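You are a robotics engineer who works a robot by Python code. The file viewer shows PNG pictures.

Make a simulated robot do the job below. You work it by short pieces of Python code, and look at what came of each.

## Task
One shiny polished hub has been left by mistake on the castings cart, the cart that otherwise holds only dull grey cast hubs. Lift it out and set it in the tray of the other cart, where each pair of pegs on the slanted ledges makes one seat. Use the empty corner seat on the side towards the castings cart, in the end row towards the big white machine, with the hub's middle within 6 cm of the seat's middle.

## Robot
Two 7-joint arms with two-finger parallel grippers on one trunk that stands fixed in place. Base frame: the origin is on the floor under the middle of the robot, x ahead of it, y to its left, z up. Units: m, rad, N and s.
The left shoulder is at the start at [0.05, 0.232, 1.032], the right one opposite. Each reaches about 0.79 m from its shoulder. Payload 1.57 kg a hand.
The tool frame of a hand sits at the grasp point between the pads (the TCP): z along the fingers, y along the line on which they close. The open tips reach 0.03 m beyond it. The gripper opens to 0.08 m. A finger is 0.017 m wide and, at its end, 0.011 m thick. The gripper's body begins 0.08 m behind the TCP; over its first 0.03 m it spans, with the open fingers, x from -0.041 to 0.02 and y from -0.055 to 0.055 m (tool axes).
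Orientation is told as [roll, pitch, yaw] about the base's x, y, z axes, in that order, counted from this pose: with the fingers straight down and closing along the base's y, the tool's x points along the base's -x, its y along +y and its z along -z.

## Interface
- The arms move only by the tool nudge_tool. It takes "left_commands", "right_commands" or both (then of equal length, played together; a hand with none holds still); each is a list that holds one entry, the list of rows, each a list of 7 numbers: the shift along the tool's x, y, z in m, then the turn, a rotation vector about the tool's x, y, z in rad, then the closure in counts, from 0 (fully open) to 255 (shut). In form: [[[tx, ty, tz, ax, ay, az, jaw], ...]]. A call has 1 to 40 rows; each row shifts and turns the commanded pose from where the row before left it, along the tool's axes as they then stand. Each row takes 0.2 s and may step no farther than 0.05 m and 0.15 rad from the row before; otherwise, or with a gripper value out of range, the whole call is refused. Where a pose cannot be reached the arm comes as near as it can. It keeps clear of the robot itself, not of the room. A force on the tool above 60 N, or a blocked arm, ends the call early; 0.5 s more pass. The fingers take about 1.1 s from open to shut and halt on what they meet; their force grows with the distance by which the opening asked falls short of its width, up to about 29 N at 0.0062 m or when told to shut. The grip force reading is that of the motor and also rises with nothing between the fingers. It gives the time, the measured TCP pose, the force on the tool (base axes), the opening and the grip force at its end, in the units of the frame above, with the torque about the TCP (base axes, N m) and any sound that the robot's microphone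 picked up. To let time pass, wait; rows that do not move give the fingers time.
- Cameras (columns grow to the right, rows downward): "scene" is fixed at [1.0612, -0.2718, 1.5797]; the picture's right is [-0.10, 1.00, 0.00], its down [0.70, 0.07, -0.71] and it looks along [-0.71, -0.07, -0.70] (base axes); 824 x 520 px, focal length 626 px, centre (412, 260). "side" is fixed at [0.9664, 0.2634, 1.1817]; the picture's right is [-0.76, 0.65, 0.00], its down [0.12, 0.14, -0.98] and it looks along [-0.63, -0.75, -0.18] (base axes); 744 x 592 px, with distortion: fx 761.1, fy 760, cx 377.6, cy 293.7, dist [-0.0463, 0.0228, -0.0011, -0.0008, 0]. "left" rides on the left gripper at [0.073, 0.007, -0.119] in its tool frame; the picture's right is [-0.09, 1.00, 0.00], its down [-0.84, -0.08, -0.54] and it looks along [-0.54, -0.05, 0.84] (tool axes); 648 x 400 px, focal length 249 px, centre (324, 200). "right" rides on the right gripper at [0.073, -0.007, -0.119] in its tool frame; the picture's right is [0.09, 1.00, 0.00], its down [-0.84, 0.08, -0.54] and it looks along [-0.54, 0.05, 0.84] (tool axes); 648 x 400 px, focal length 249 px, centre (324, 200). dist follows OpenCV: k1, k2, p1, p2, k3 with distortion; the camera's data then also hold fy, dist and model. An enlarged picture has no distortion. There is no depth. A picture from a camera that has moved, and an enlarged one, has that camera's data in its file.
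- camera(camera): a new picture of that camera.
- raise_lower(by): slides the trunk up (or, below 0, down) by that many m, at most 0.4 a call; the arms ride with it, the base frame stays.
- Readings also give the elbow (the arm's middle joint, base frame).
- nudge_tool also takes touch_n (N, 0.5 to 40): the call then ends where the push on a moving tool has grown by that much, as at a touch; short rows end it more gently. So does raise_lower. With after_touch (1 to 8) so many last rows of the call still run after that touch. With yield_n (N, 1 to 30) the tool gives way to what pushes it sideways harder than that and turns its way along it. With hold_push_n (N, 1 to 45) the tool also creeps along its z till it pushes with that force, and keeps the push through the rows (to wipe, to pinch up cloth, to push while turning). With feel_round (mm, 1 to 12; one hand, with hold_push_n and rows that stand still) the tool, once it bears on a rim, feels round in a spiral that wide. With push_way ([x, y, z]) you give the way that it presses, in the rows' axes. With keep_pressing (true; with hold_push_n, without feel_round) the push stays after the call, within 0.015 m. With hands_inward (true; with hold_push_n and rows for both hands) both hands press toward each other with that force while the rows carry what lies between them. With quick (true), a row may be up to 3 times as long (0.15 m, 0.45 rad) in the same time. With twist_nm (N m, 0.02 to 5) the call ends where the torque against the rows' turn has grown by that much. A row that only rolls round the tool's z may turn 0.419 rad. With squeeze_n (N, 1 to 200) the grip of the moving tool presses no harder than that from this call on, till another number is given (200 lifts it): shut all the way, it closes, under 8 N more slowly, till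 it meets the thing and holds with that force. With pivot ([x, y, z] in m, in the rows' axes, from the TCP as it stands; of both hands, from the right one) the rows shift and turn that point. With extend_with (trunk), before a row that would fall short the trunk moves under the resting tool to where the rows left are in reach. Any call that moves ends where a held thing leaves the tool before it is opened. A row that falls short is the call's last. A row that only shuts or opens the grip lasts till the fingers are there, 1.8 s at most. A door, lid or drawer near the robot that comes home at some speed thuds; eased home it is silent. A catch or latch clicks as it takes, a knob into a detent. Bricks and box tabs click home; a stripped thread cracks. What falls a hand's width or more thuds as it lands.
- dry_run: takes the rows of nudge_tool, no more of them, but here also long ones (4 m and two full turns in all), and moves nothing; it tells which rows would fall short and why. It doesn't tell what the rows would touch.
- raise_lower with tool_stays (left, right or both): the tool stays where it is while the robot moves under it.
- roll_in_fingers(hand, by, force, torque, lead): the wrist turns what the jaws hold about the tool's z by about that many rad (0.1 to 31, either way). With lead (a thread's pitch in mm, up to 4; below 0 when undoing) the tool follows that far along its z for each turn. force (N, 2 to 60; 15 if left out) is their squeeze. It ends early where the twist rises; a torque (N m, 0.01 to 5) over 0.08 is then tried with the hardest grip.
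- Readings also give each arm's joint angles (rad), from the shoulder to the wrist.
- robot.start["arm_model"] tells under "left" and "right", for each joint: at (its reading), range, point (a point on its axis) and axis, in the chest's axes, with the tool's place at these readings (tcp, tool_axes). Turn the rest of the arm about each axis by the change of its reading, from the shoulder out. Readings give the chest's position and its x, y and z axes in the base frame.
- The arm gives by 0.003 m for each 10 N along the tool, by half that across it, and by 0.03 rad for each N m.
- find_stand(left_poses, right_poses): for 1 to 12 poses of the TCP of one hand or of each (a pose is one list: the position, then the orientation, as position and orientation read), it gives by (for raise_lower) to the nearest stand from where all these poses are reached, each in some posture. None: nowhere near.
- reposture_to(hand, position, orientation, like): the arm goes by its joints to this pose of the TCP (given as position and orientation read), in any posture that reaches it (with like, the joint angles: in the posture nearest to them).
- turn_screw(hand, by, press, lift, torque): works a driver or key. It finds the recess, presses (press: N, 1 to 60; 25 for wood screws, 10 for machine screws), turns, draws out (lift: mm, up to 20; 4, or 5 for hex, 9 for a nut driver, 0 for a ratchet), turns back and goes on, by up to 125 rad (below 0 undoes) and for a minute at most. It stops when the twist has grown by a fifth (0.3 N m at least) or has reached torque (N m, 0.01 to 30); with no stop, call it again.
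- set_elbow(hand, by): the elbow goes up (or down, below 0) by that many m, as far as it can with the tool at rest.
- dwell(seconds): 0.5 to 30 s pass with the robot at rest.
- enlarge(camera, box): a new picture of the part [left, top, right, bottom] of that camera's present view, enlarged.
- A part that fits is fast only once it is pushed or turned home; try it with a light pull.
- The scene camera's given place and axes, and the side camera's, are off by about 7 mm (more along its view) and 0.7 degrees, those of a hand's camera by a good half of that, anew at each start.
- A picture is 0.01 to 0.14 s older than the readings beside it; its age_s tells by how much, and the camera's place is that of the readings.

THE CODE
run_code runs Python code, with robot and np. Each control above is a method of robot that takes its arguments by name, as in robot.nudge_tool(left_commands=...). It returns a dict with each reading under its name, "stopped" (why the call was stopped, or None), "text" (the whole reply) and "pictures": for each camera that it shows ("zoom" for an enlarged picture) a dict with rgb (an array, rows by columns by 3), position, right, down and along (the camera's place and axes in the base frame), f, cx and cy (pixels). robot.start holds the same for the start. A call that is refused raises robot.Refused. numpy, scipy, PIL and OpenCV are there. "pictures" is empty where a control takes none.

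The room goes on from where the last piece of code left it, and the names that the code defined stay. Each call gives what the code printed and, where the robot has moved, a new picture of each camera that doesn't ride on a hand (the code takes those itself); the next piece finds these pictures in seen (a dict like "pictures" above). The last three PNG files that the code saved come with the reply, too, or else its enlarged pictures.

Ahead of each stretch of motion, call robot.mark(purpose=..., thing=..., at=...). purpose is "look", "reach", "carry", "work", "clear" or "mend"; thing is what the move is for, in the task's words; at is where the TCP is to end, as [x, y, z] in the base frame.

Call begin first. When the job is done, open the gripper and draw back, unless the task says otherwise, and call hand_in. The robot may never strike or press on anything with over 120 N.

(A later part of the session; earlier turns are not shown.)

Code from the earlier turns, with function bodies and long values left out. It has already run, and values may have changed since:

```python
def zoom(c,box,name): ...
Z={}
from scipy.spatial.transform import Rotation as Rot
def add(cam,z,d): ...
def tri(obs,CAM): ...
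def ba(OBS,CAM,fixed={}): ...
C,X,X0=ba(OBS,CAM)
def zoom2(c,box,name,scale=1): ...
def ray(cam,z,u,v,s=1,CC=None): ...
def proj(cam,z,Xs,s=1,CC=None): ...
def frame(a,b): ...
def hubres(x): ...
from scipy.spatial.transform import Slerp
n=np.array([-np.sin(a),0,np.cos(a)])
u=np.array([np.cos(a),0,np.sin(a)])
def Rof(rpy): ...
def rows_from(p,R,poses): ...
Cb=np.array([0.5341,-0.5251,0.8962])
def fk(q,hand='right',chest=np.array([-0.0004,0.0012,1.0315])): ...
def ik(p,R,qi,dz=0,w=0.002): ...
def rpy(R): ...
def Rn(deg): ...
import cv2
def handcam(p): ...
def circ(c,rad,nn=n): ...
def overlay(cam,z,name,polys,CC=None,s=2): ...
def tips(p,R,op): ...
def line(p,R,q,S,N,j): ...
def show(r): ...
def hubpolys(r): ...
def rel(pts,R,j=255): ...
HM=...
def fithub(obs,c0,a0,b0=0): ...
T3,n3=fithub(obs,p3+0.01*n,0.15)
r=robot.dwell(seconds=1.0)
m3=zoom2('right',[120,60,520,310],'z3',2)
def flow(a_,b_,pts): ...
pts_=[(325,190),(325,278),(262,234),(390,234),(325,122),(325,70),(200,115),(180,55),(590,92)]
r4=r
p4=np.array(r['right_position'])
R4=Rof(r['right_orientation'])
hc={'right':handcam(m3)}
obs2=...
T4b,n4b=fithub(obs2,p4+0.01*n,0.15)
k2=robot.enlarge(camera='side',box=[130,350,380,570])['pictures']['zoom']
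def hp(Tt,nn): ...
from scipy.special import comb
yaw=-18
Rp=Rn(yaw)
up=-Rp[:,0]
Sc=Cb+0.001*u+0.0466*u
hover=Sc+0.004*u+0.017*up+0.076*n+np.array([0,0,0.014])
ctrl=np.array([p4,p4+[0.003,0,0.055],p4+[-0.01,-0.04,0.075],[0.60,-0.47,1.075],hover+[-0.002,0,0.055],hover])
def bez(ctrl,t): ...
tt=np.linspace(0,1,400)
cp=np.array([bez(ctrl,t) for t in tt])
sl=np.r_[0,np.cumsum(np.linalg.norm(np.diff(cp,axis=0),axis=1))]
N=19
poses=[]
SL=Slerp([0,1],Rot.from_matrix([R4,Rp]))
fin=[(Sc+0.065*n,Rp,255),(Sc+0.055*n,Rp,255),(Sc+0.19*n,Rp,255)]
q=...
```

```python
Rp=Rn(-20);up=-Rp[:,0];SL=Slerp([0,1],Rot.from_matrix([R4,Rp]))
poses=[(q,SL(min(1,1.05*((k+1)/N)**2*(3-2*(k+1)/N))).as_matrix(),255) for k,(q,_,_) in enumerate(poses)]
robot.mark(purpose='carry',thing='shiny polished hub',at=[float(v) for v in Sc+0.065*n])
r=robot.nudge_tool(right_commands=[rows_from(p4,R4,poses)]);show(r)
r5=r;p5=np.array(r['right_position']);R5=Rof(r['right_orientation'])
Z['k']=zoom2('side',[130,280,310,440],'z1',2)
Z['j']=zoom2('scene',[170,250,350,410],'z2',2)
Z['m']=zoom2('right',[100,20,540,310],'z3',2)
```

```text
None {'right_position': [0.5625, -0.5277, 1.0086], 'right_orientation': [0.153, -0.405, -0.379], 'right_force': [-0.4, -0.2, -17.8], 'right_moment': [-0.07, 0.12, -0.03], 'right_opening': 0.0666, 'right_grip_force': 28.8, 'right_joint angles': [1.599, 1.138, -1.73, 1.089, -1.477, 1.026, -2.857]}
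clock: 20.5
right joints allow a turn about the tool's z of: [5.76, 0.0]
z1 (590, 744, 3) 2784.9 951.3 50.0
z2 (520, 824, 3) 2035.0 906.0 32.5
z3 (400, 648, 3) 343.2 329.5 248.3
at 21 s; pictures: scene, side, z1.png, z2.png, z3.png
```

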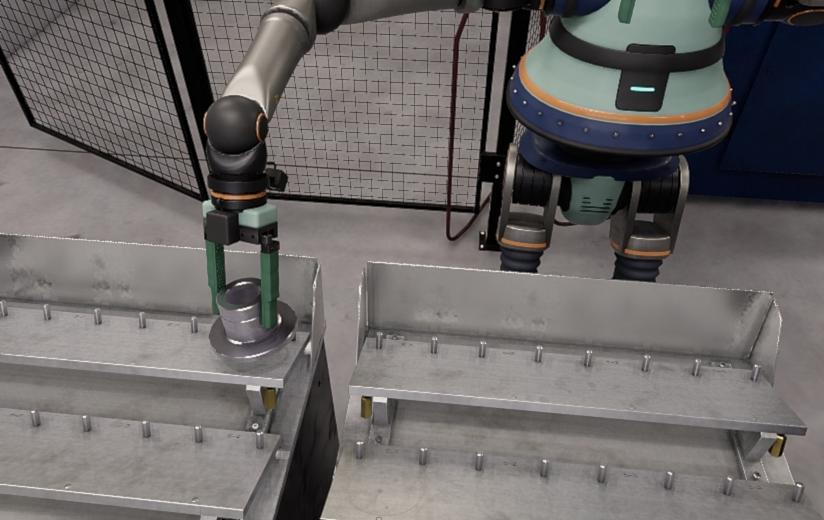

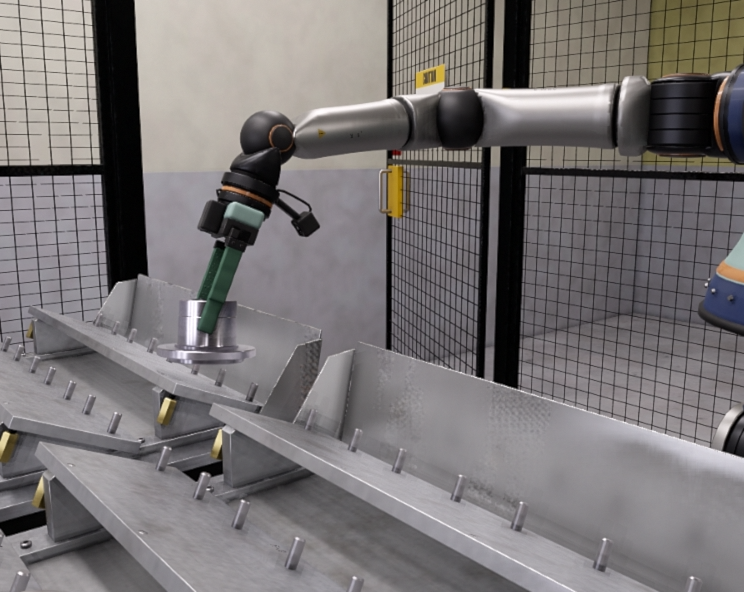

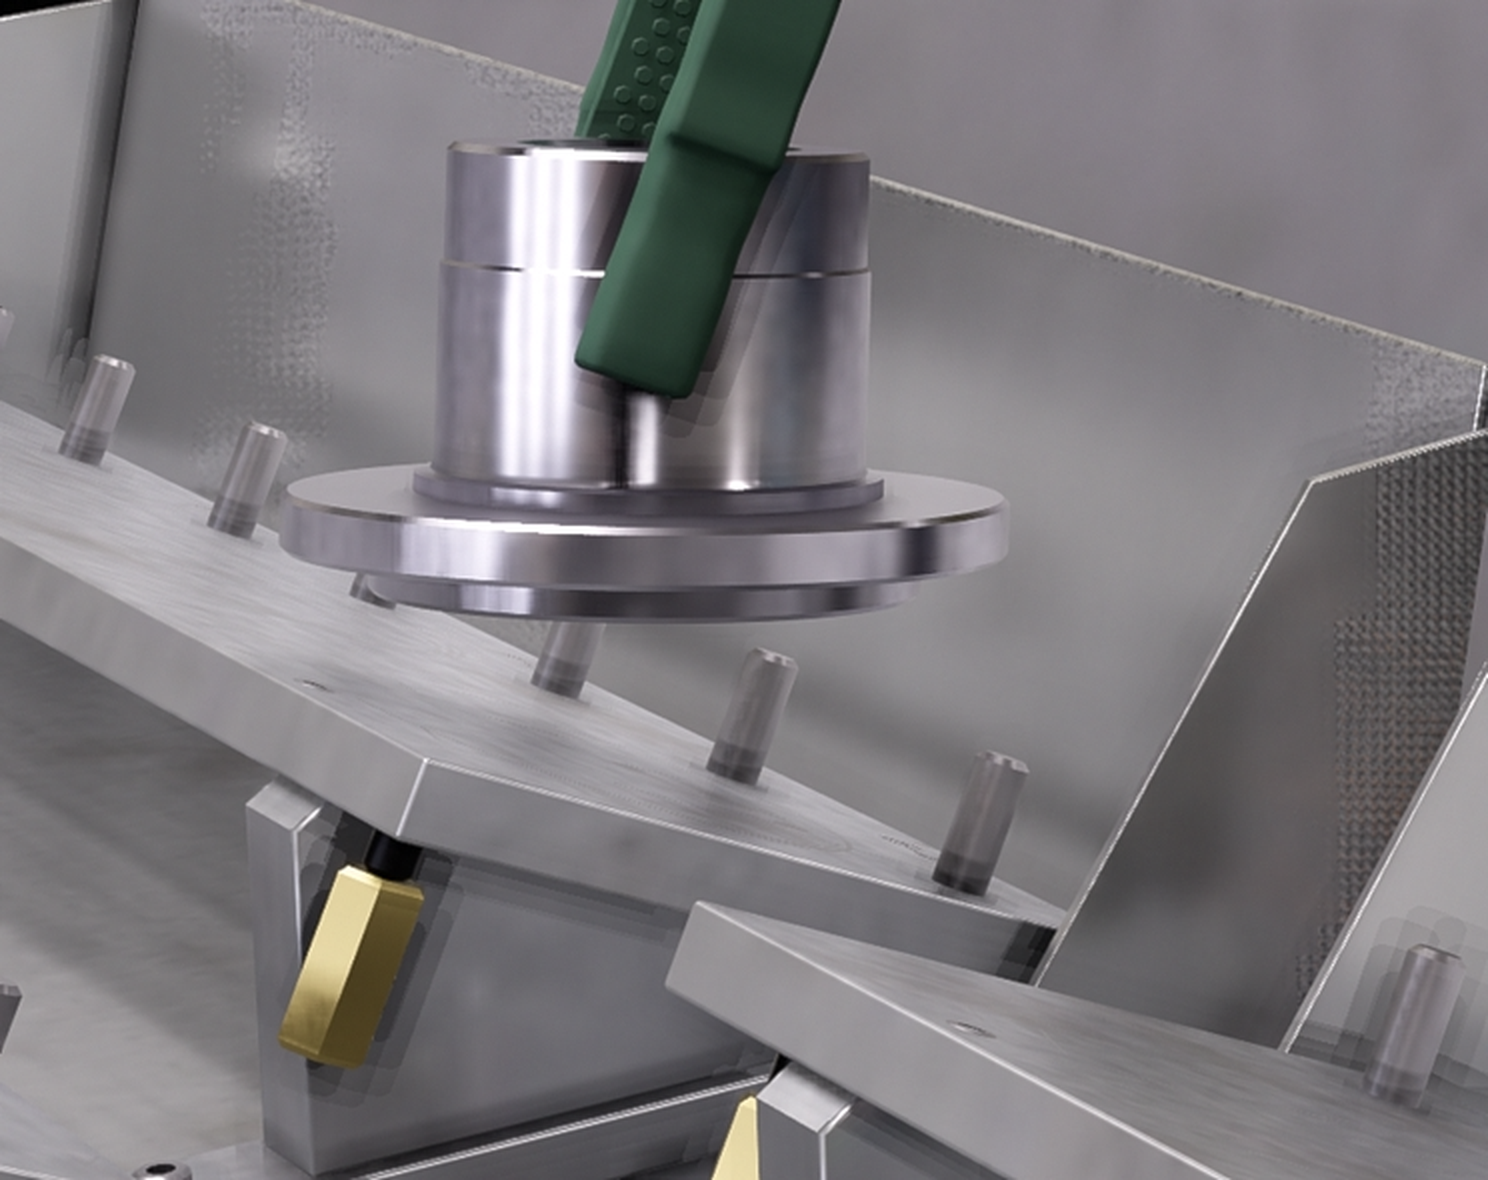

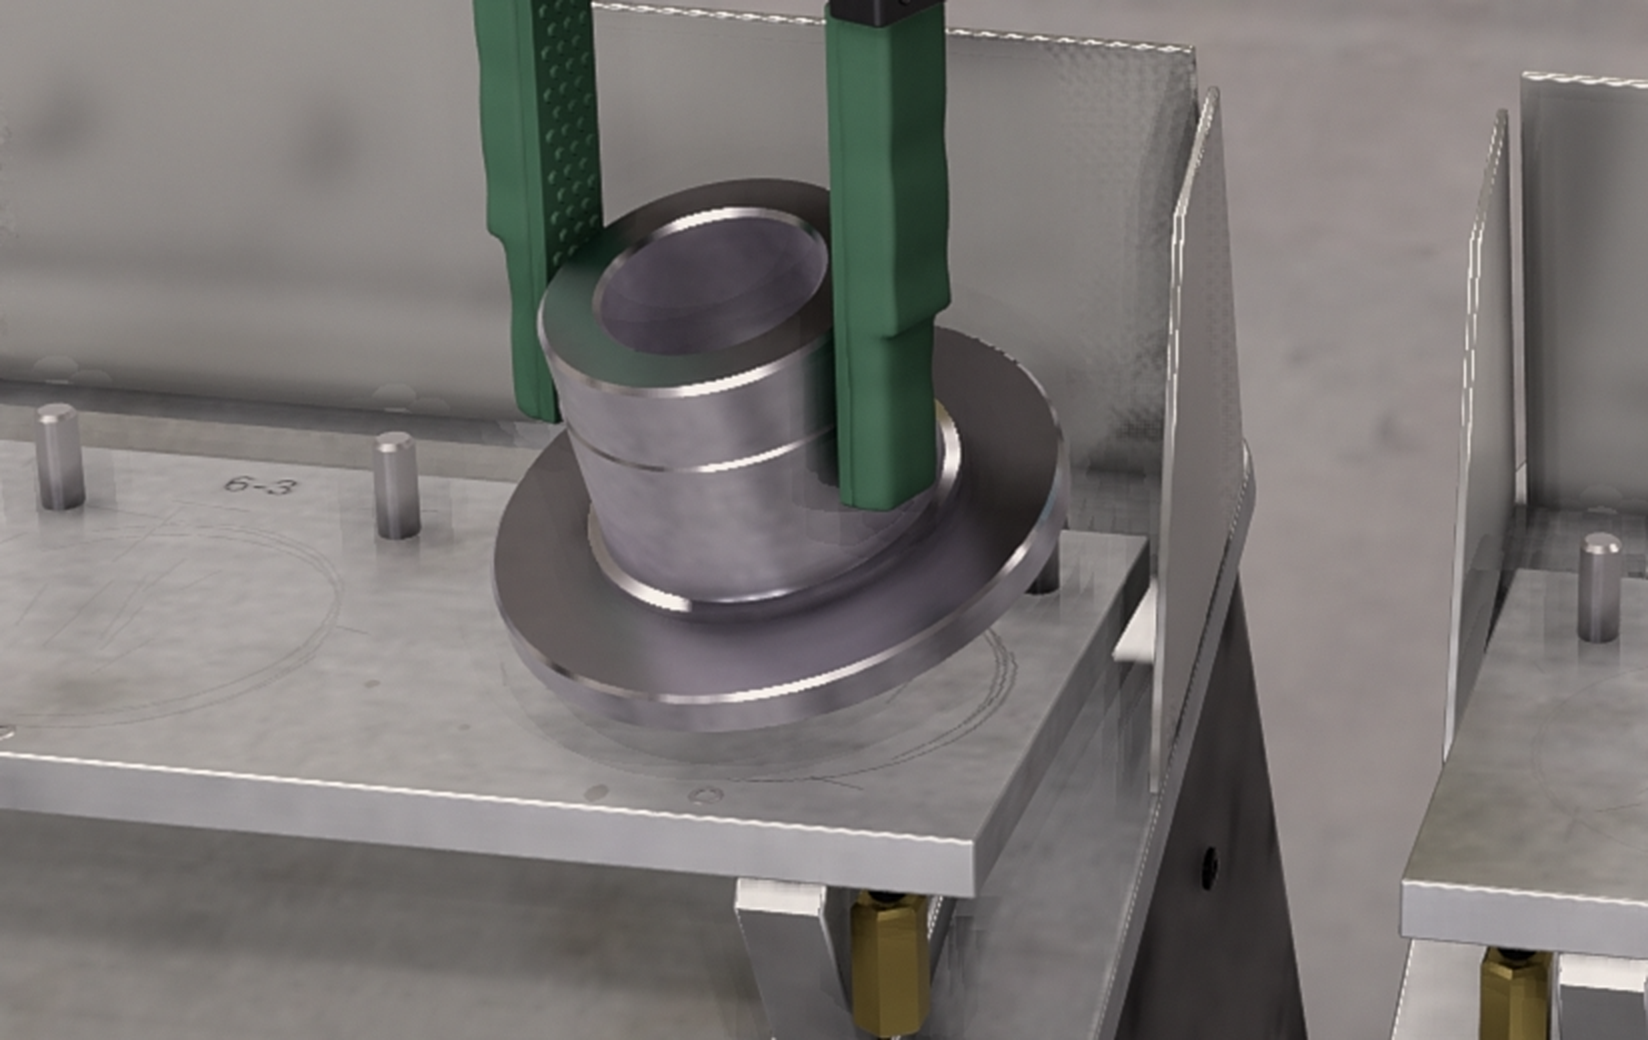

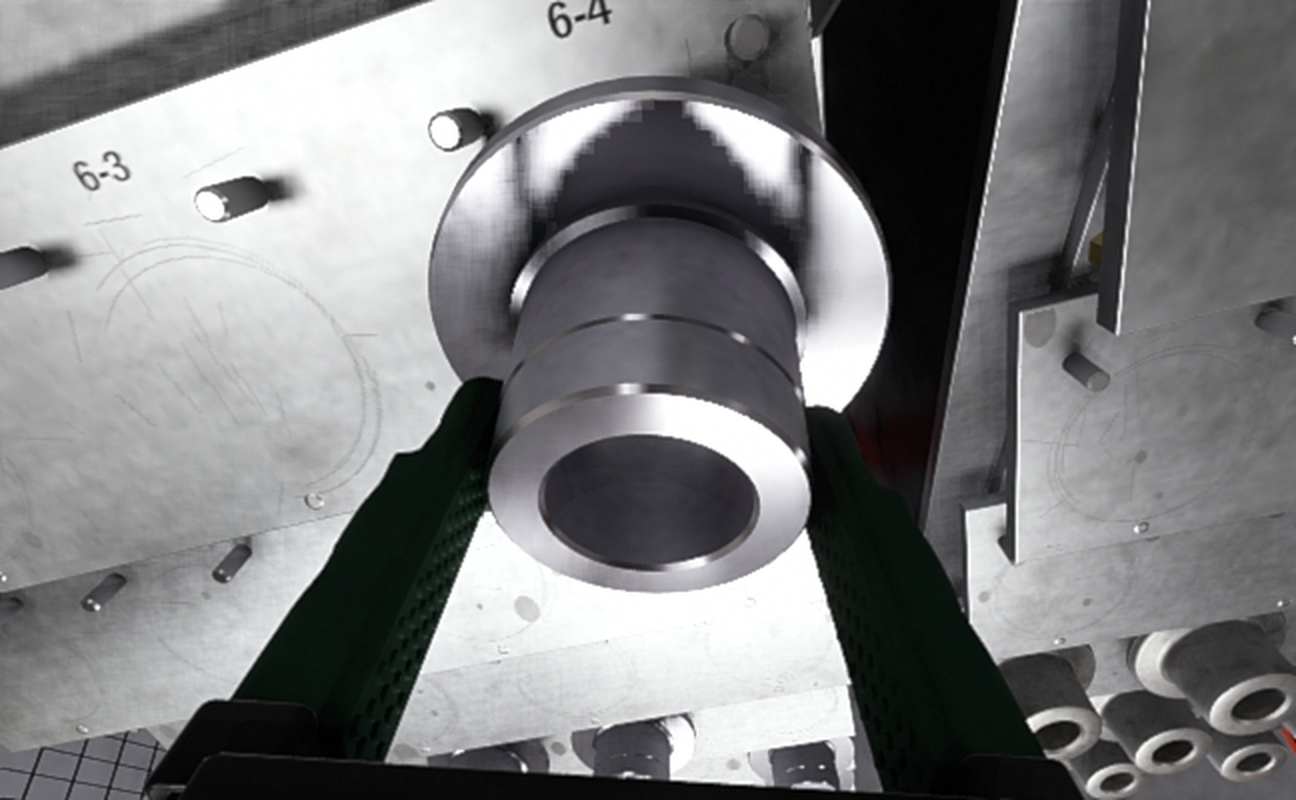

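```python
HM['sp']=(0.042,-0.0704)
obs=[('topw','side',Z['k'],2,None,[(447,152),(520,157),(620,161),(800,163),(869,160)]),
('ft','side',Z['k'],2,None,[(289,488),(330,472),(340,508),(450,521),(600,528),(800,528),(950,517),(1004,500),(950,479)]),
('fb','side',Z['k'],2,None,[(281,545),(340,566),(450,578),(600,585),(800,584),(950,572),(1006,555)]),
('bore','scene',Z['j'],2,None,[(593,300),(640,238),(740,207),(800,215),(680,353),(780,325)]),
('top','scene',Z['j'],2,None,[(546,320),(600,230),(760,179),(600,378),(700,383),(800,350)]),
('ft','scene',Z['j'],2,None,[(497,570),(540,455),(540,655),(680,696),(850,665),(1000,570),(1061,450),(1000,352)])]
T5,n5=fithub(obs,p5+0.005*n,0.12,-0.13)
print('top in tool',R5.T@(T5-p5),'axis in tool',R5.T@n5)
print('angle to ledge normal',np.degrees(np.arccos(n5@n)))
for rad,h in[(0.042,-0.0704),(0.0561,-0.0642)]:
    c=circ(T5+h*n5,rad,n5);i=((c-Cb)@n).argmin();print(rad,'lowest u,y,n',(c[i]-Cb)@u,(c[i]-Cb)[1],(c[i]-Cb)@n)
overlay('side',Z['k'],'z1',hp(T5,n5)+[circ(T5-0.0704*n5,0.042,n5),circ(Sc,0.042)]+[X[k][None] for k in['C7','C8']]+tips(p5,R5,0.0666))
overlay('scene',Z['j'],'z2',hp(T5,n5)+[circ(Sc,0.042)]+tips(p5,R5,0.0666))
```

```text
top [ 0.5591 -0.5299  1.0129] tilt [ 7.6596 -5.9052] rms 1.0237490106047331
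top in tool [ 0.0005 -0.0025 -0.0053] axis in tool [-0.31    0.0008 -0.9507]
angle to ledge normal 18.09036421524348
0.042 lowest u,y,n 0.08890034237067063 -0.010167864756567058 0.015501044860612097
0.0561 lowest u,y,n 0.10344023890750763 -0.015020078279033844 0.017016773276412173
at 21 s; pictures: z1.png, z2.png
```

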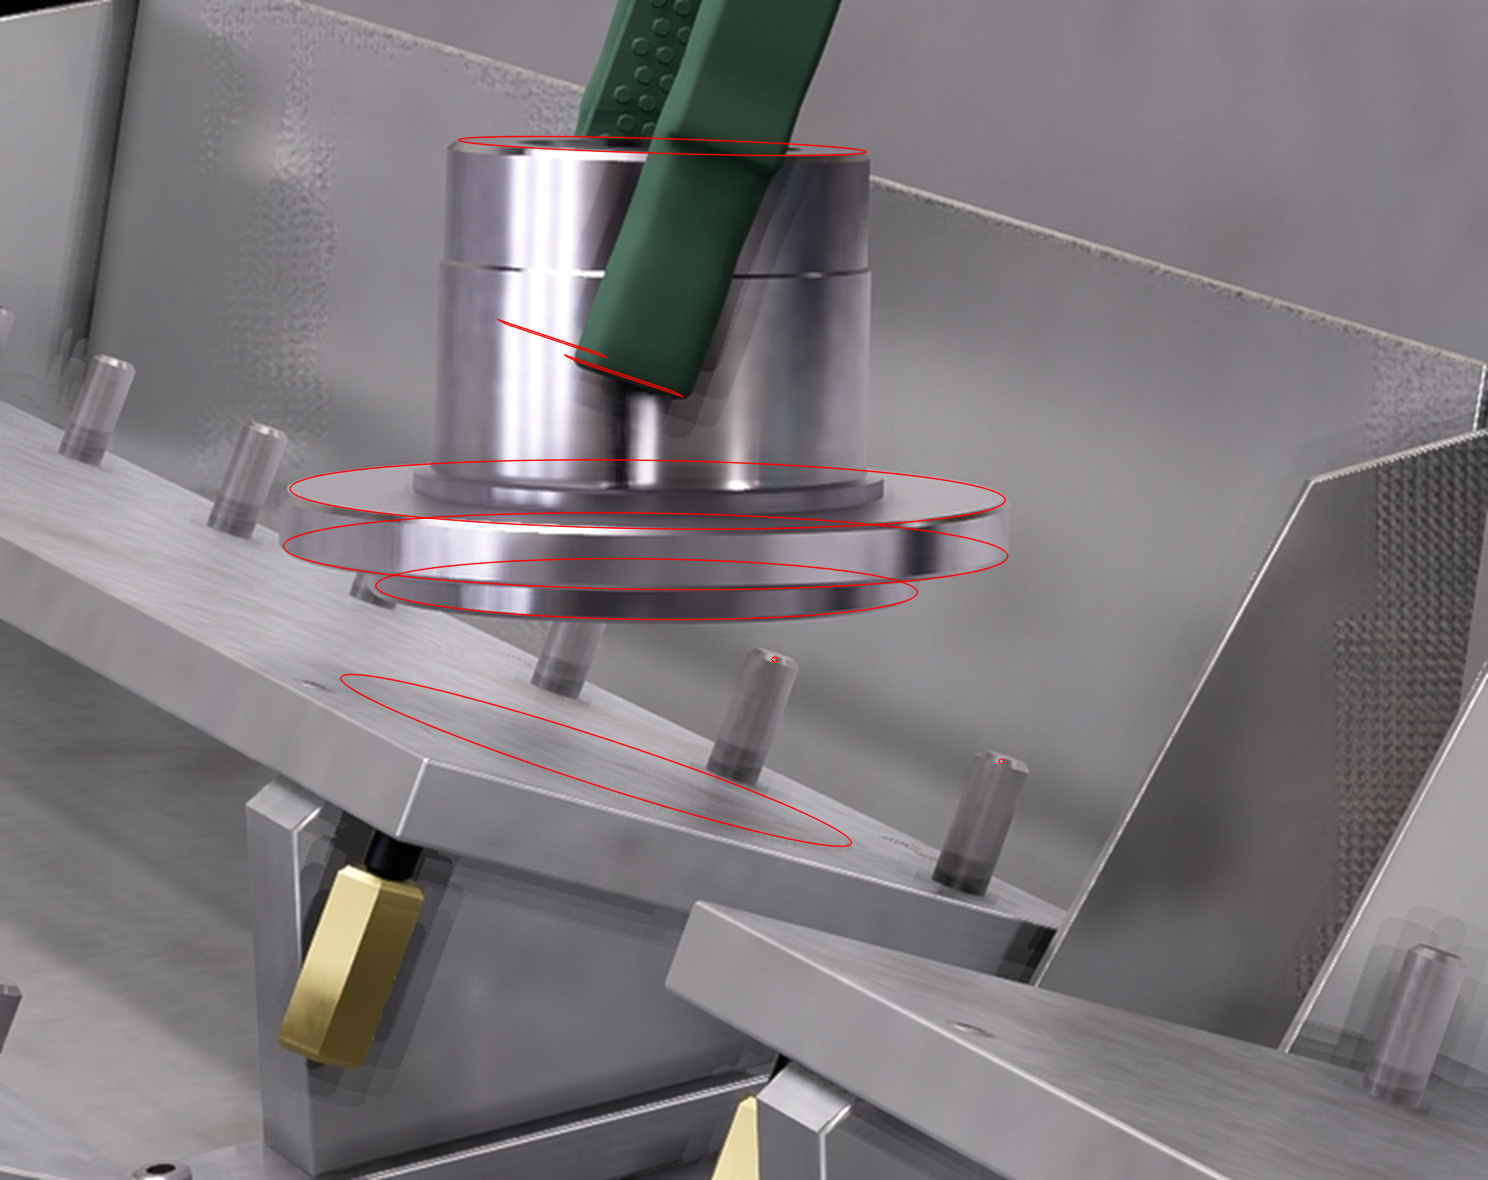

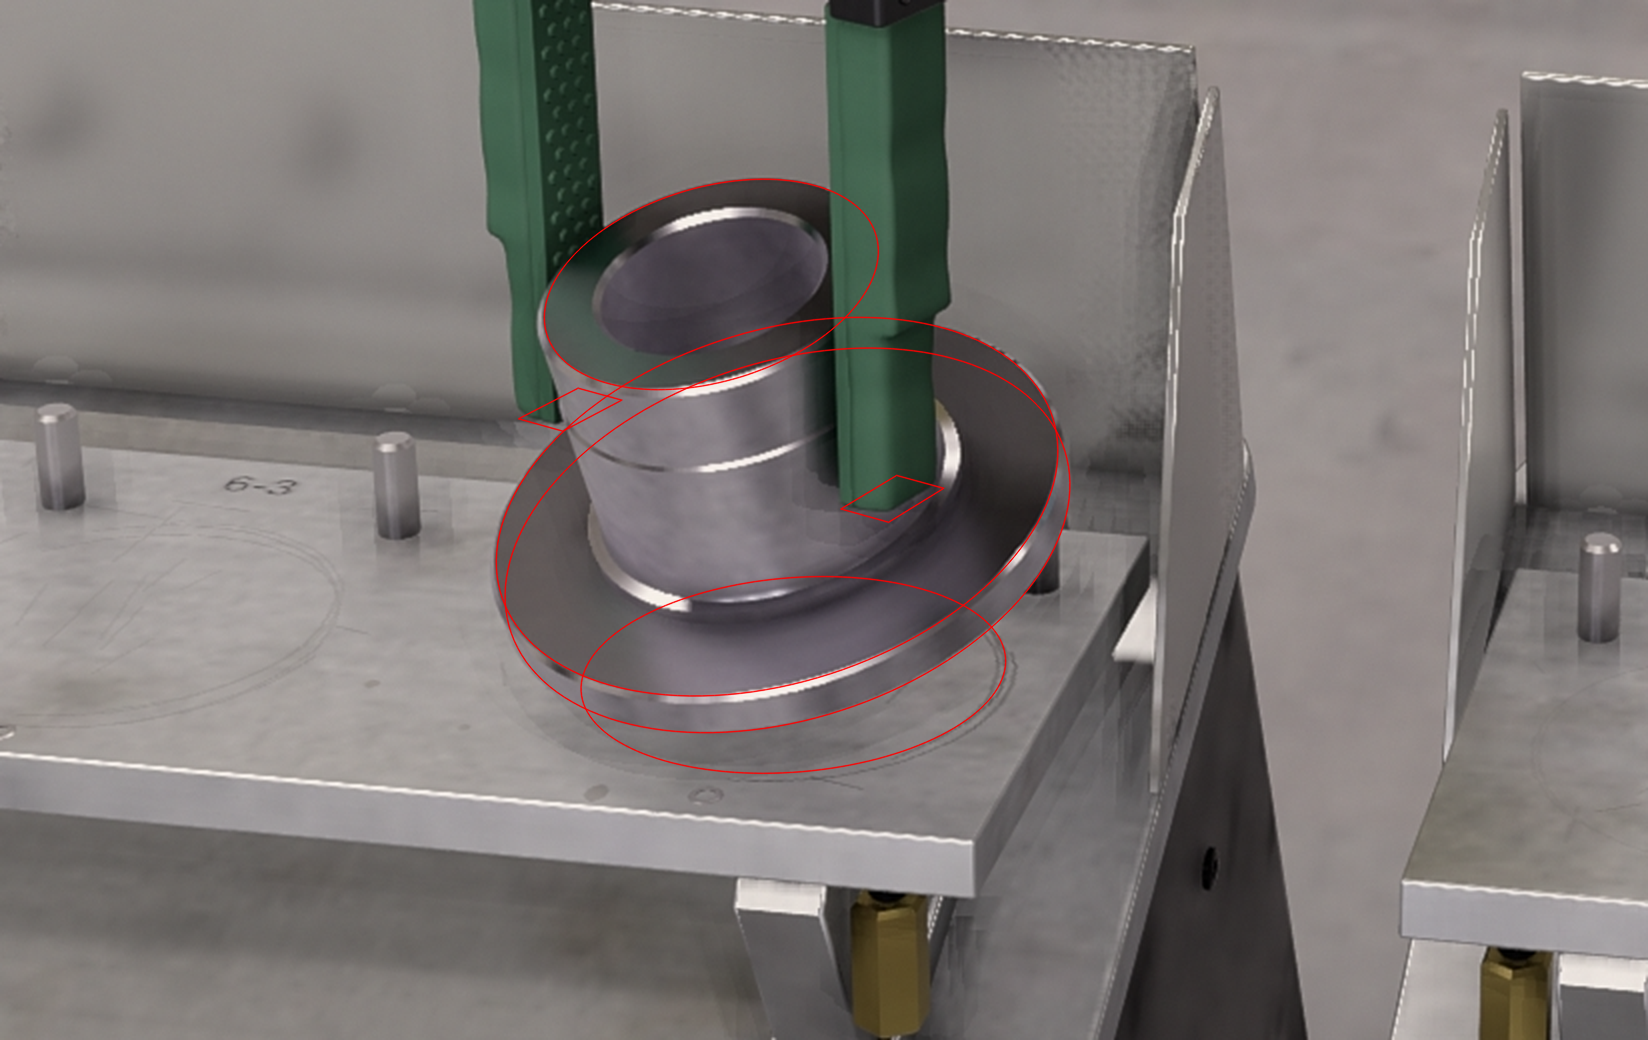

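```python
c=circ(T5-0.0704*n5,0.042,n5);K=c[((c-Cb)@n).argmin()]
Pv=T5-0.027*n5
rv=np.cross(n5,n);rv=rv/np.linalg.norm(rv)*np.arccos(n5@n)
Mf=Rot.from_rotvec(rv)
base_flat=K+Mf.apply(T5-0.0704*n5-K)
target=Cb+(0.0466+0.002)*u
d0=target-base_flat;print('d0',d0,d0@u,d0@n)
pts=[d0*s_ for s_ in(0.15,0.45,0.75,1.0)]
for s_ in(0.2,0.4,0.6,0.8,0.93,1.0):
    pts.append(d0+K+Rot.from_rotvec(rv*s_).apply(Pv-K)-Pv)
pts.append(pts[-1]-0.001*n-0.001*u)
pts+= [pts[-1]]*3
print(np.array(pts));print('end',p5+pts[-1])
robot.mark(purpose='carry',thing='shiny polished hub',at=[float(v) for v in p5+pts[-1]])
r=robot.nudge_tool(right_commands=[rel(pts,R5)]);show(r)
r6=r;p6=np.array(r['right_position']);R6=Rof(r['right_orientation'])
Z['k']=robot.enlarge(camera='side',box=[130,280,310,440])['pictures']['zoom']
Z['j']=robot.enlarge(camera='scene',box=[170,250,350,410])['pictures']['zoom']
Tf=Cb+0.0466*u+0.0704*n
overlay('side',Z['k'],'z1',hp(Tf,n));overlay('scene',Z['j'],'z2',hp(Tf,n))
Z['m']=zoom2('right',[100,0,540,310],'z3',2)
```

```text
d0 [ 0.0061 -0.0031 -0.0143] -0.00044431295173697144 -0.015501044860612101
[[ 0.0009 -0.0005 -0.0021]
 [ 0.0027 -0.0014 -0.0064]
 [ 0.0046 -0.0023 -0.0107]
 [ 0.0061 -0.0031 -0.0143]
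 [ 0.004  -0.002  -0.0172]
 [ 0.002  -0.0009 -0.0203]
 [ 0.0002  0.0001 -0.0235]
 [-0.0013  0.0011 -0.0269]
 [-0.0022  0.0017 -0.0291]
 [-0.0027  0.002  -0.0303]
 [-0.0031  0.002  -0.0316]
 [-0.0031  0.002  -0.0316]
 [-0.0031  0.002  -0.0316]
 [-0.0031  0.002  -0.0316]]
end [ 0.5594 -0.5257  0.977 ]
None {'right_position': [0.5586, -0.5244, 0.985], 'right_orientation': [0.159, -0.418, -0.377], 'right_force': [-4.6, -0.4, -4.3], 'right_mean force': [-4.89, -0.34, -4.18], 'right_moment': [-0.08, -0.17, 0.03], 'right_opening': 0.0668, 'right_grip_force': 29.0, 'right_joint angles': [1.538, 1.15, -1.733, 1.114, -1.48, 0.948, -2.845]}
clock: 23.4
right joints allow a turn about the tool's z of: [5.934, -0.175]
z3 (400, 648, 3) 321.1 329.2 258.1
at 23 s; pictures: scene, side, z1.png, z2.png, z3.png
```

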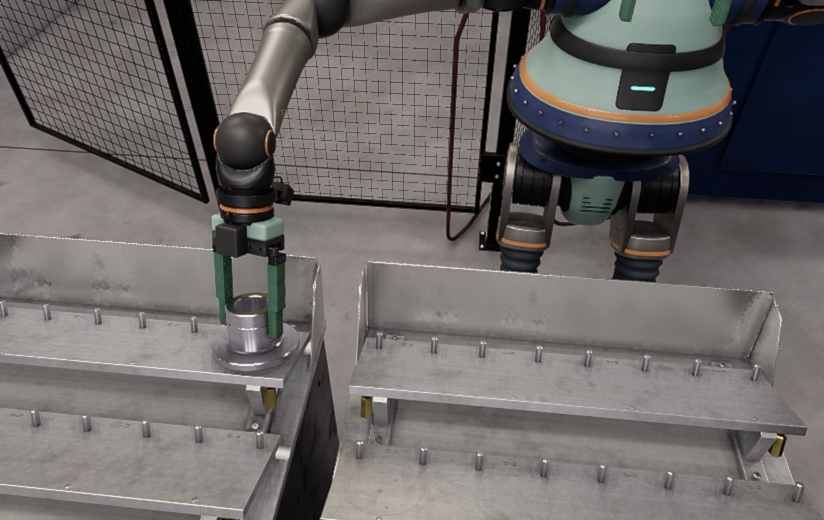

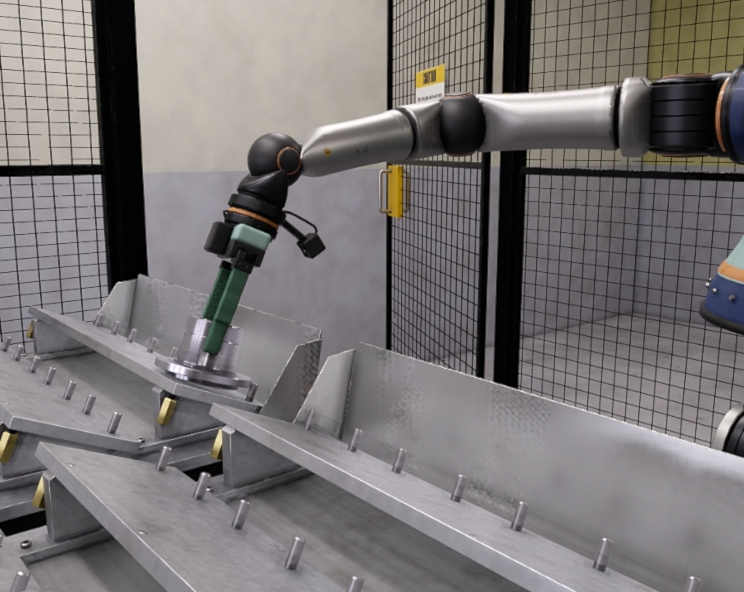

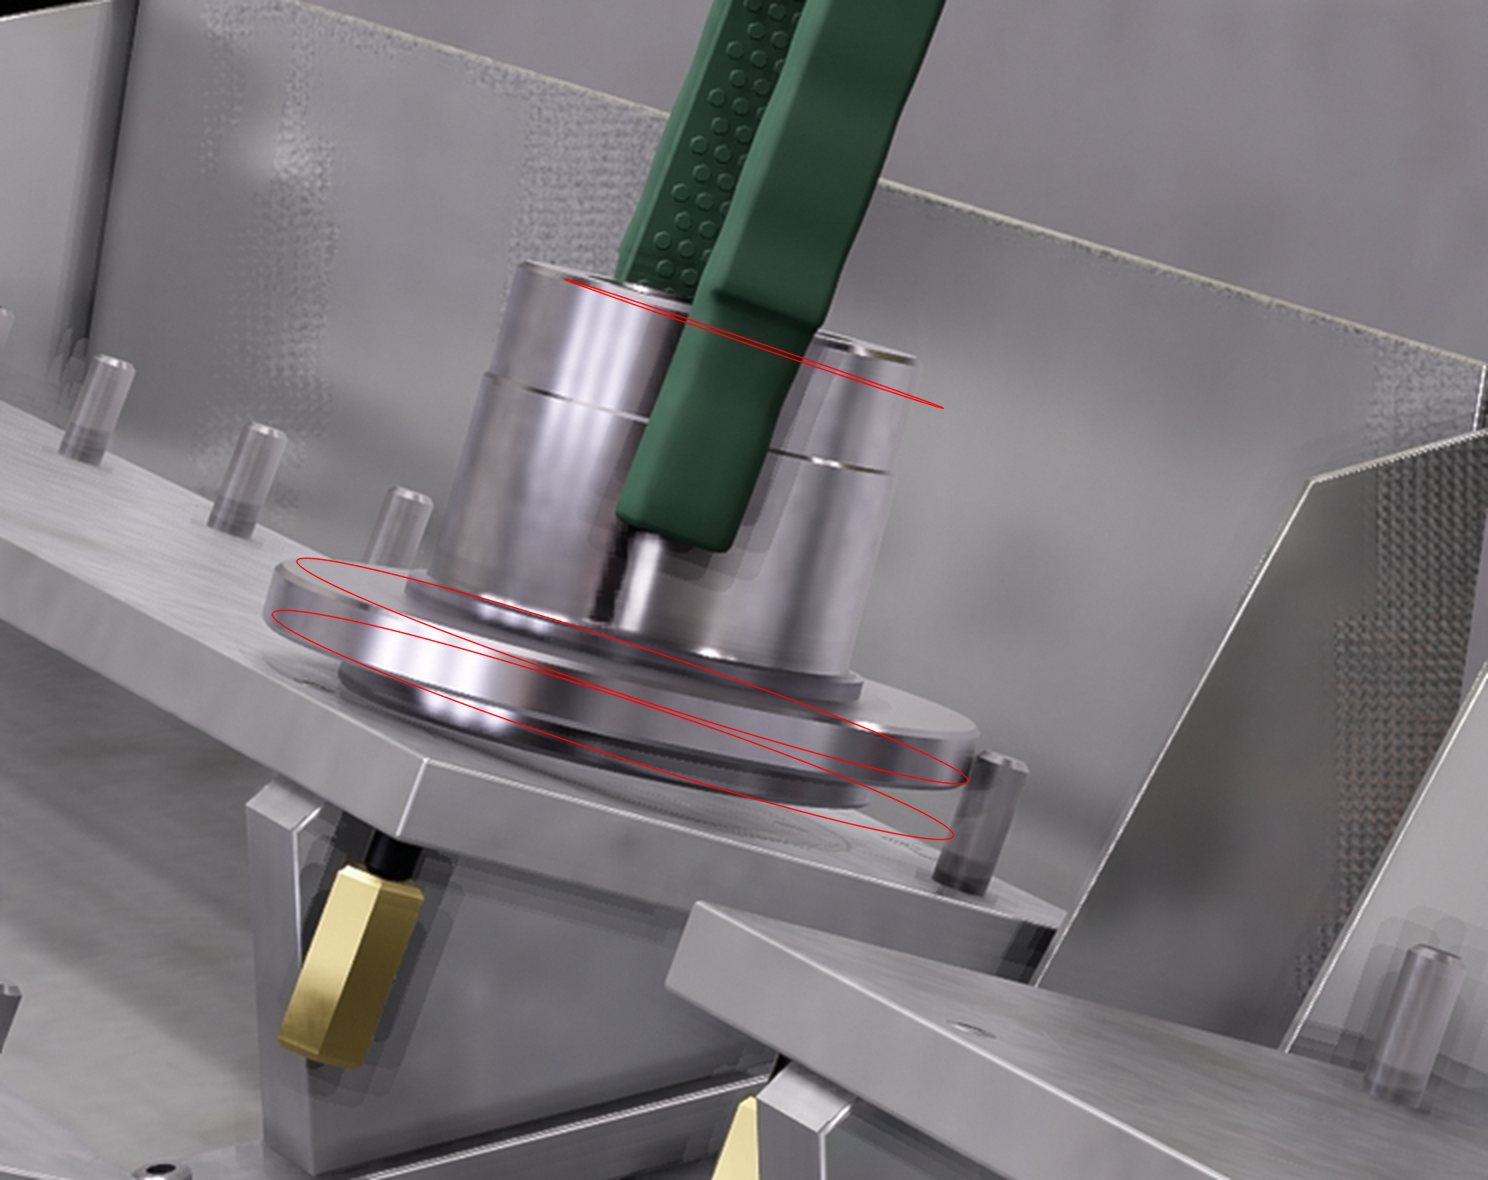

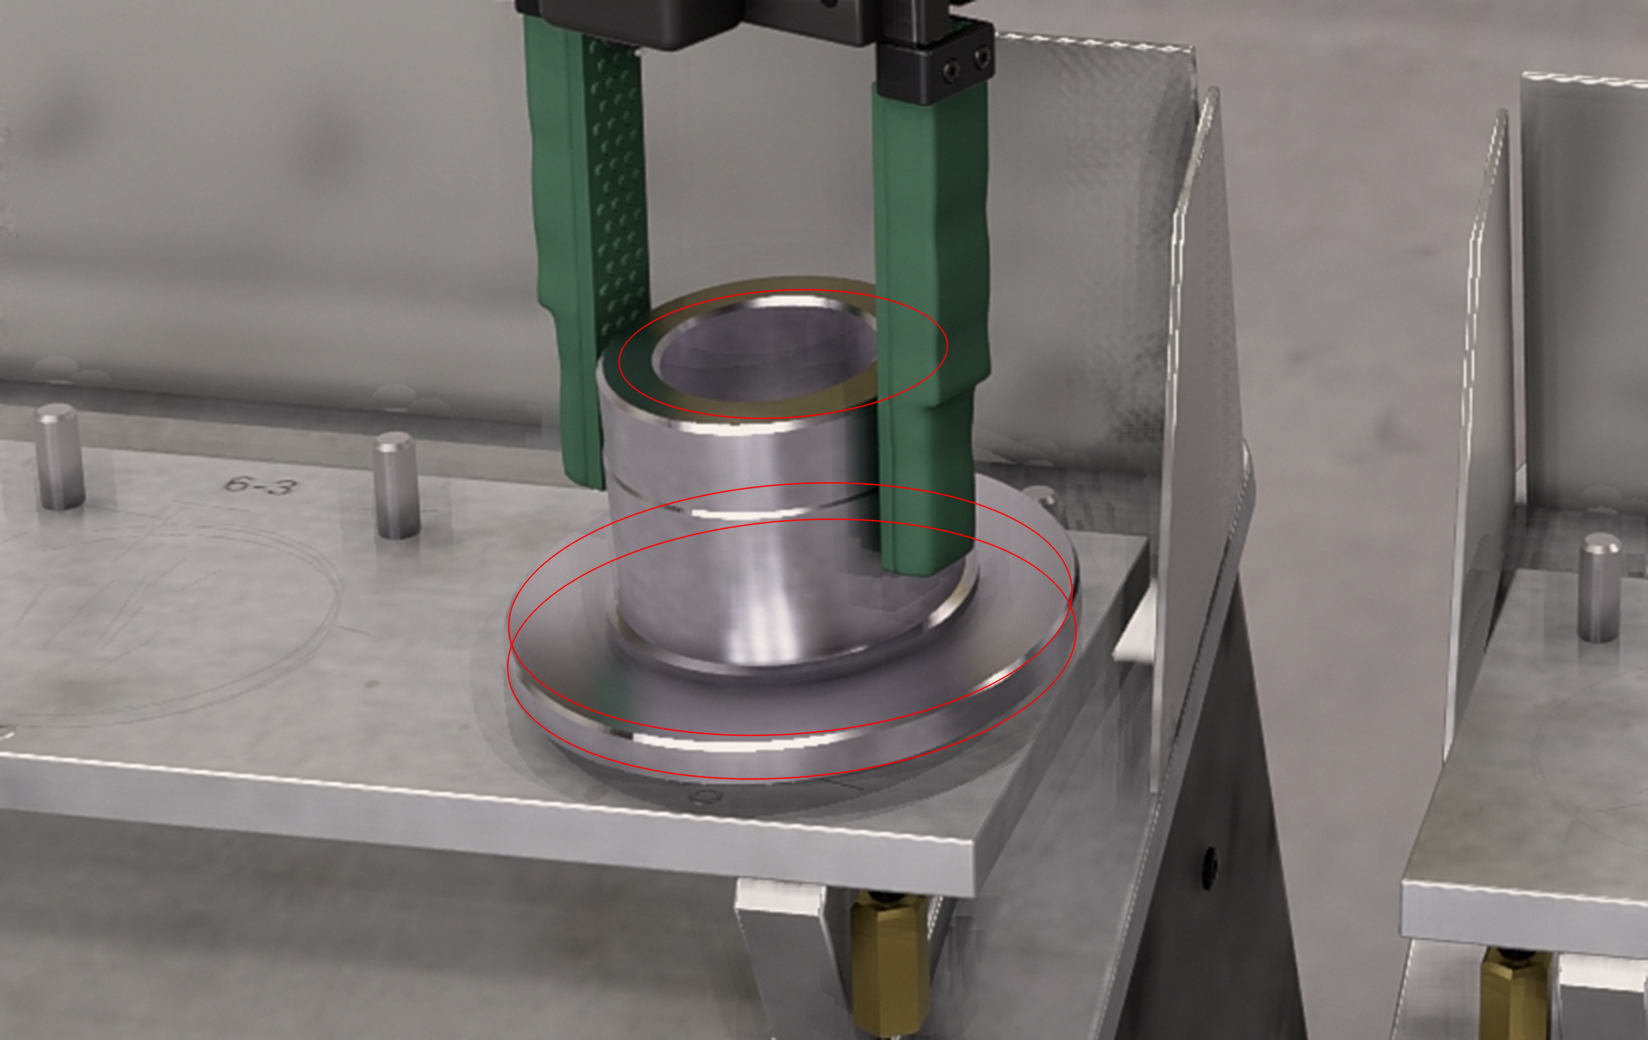

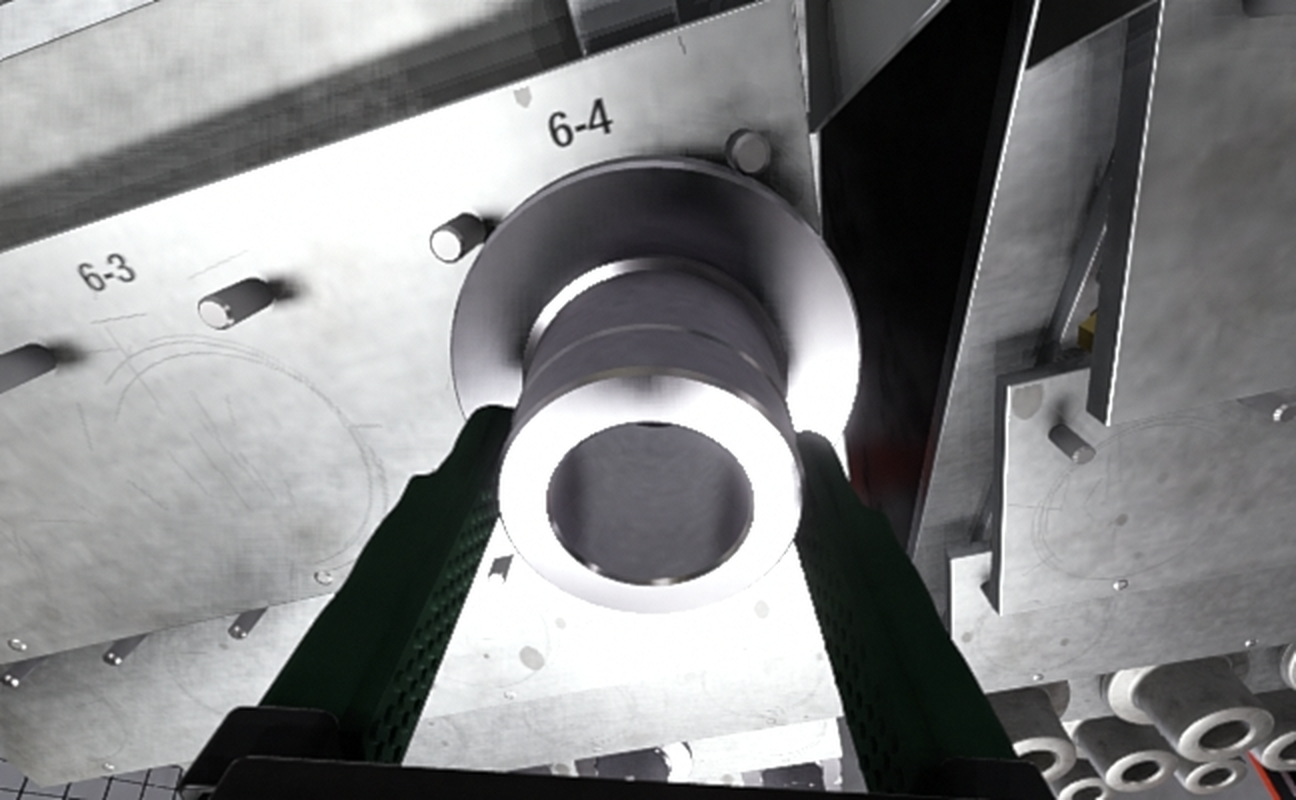

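```python
d=-0.004*n-0.002*u
r=robot.nudge_tool(right_commands=[rel([0.5*d,d,d,d,d],R6)]);show(r)
r7=r;p7=np.array(r['right_position']);R7=Rof(r['right_orientation'])
Z['k']=robot.enlarge(camera='side',box=[130,280,310,440])['pictures']['zoom']
overlay('side',Z['k'],'z1',hp(Tf,n))
Z['m']=zoom2('right',[180,40,480,260],'z3',2)
```

```text
None {'right_position': [0.5554, -0.5252, 0.9792], 'right_orientation': [0.157, -0.415, -0.38], 'right_force': [-10.0, 2.3, -2.5], 'right_mean force': [-10.4, 1.85, -2.12], 'right_moment': [-0.13, -0.18, 0.14], 'right_opening': 0.067, 'right_grip_force': 28.8, 'right_joint angles': [1.525, 1.148, -1.733, 1.112, -1.475, 0.941, -2.848]}
clock: 24.7
right joints allow a turn about the tool's z of: [5.934, 0.0]
z3 (400, 648, 3) 452.4 313.1 290.9
at 25 s; pictures: scene, side, z1.png, z3.png
```

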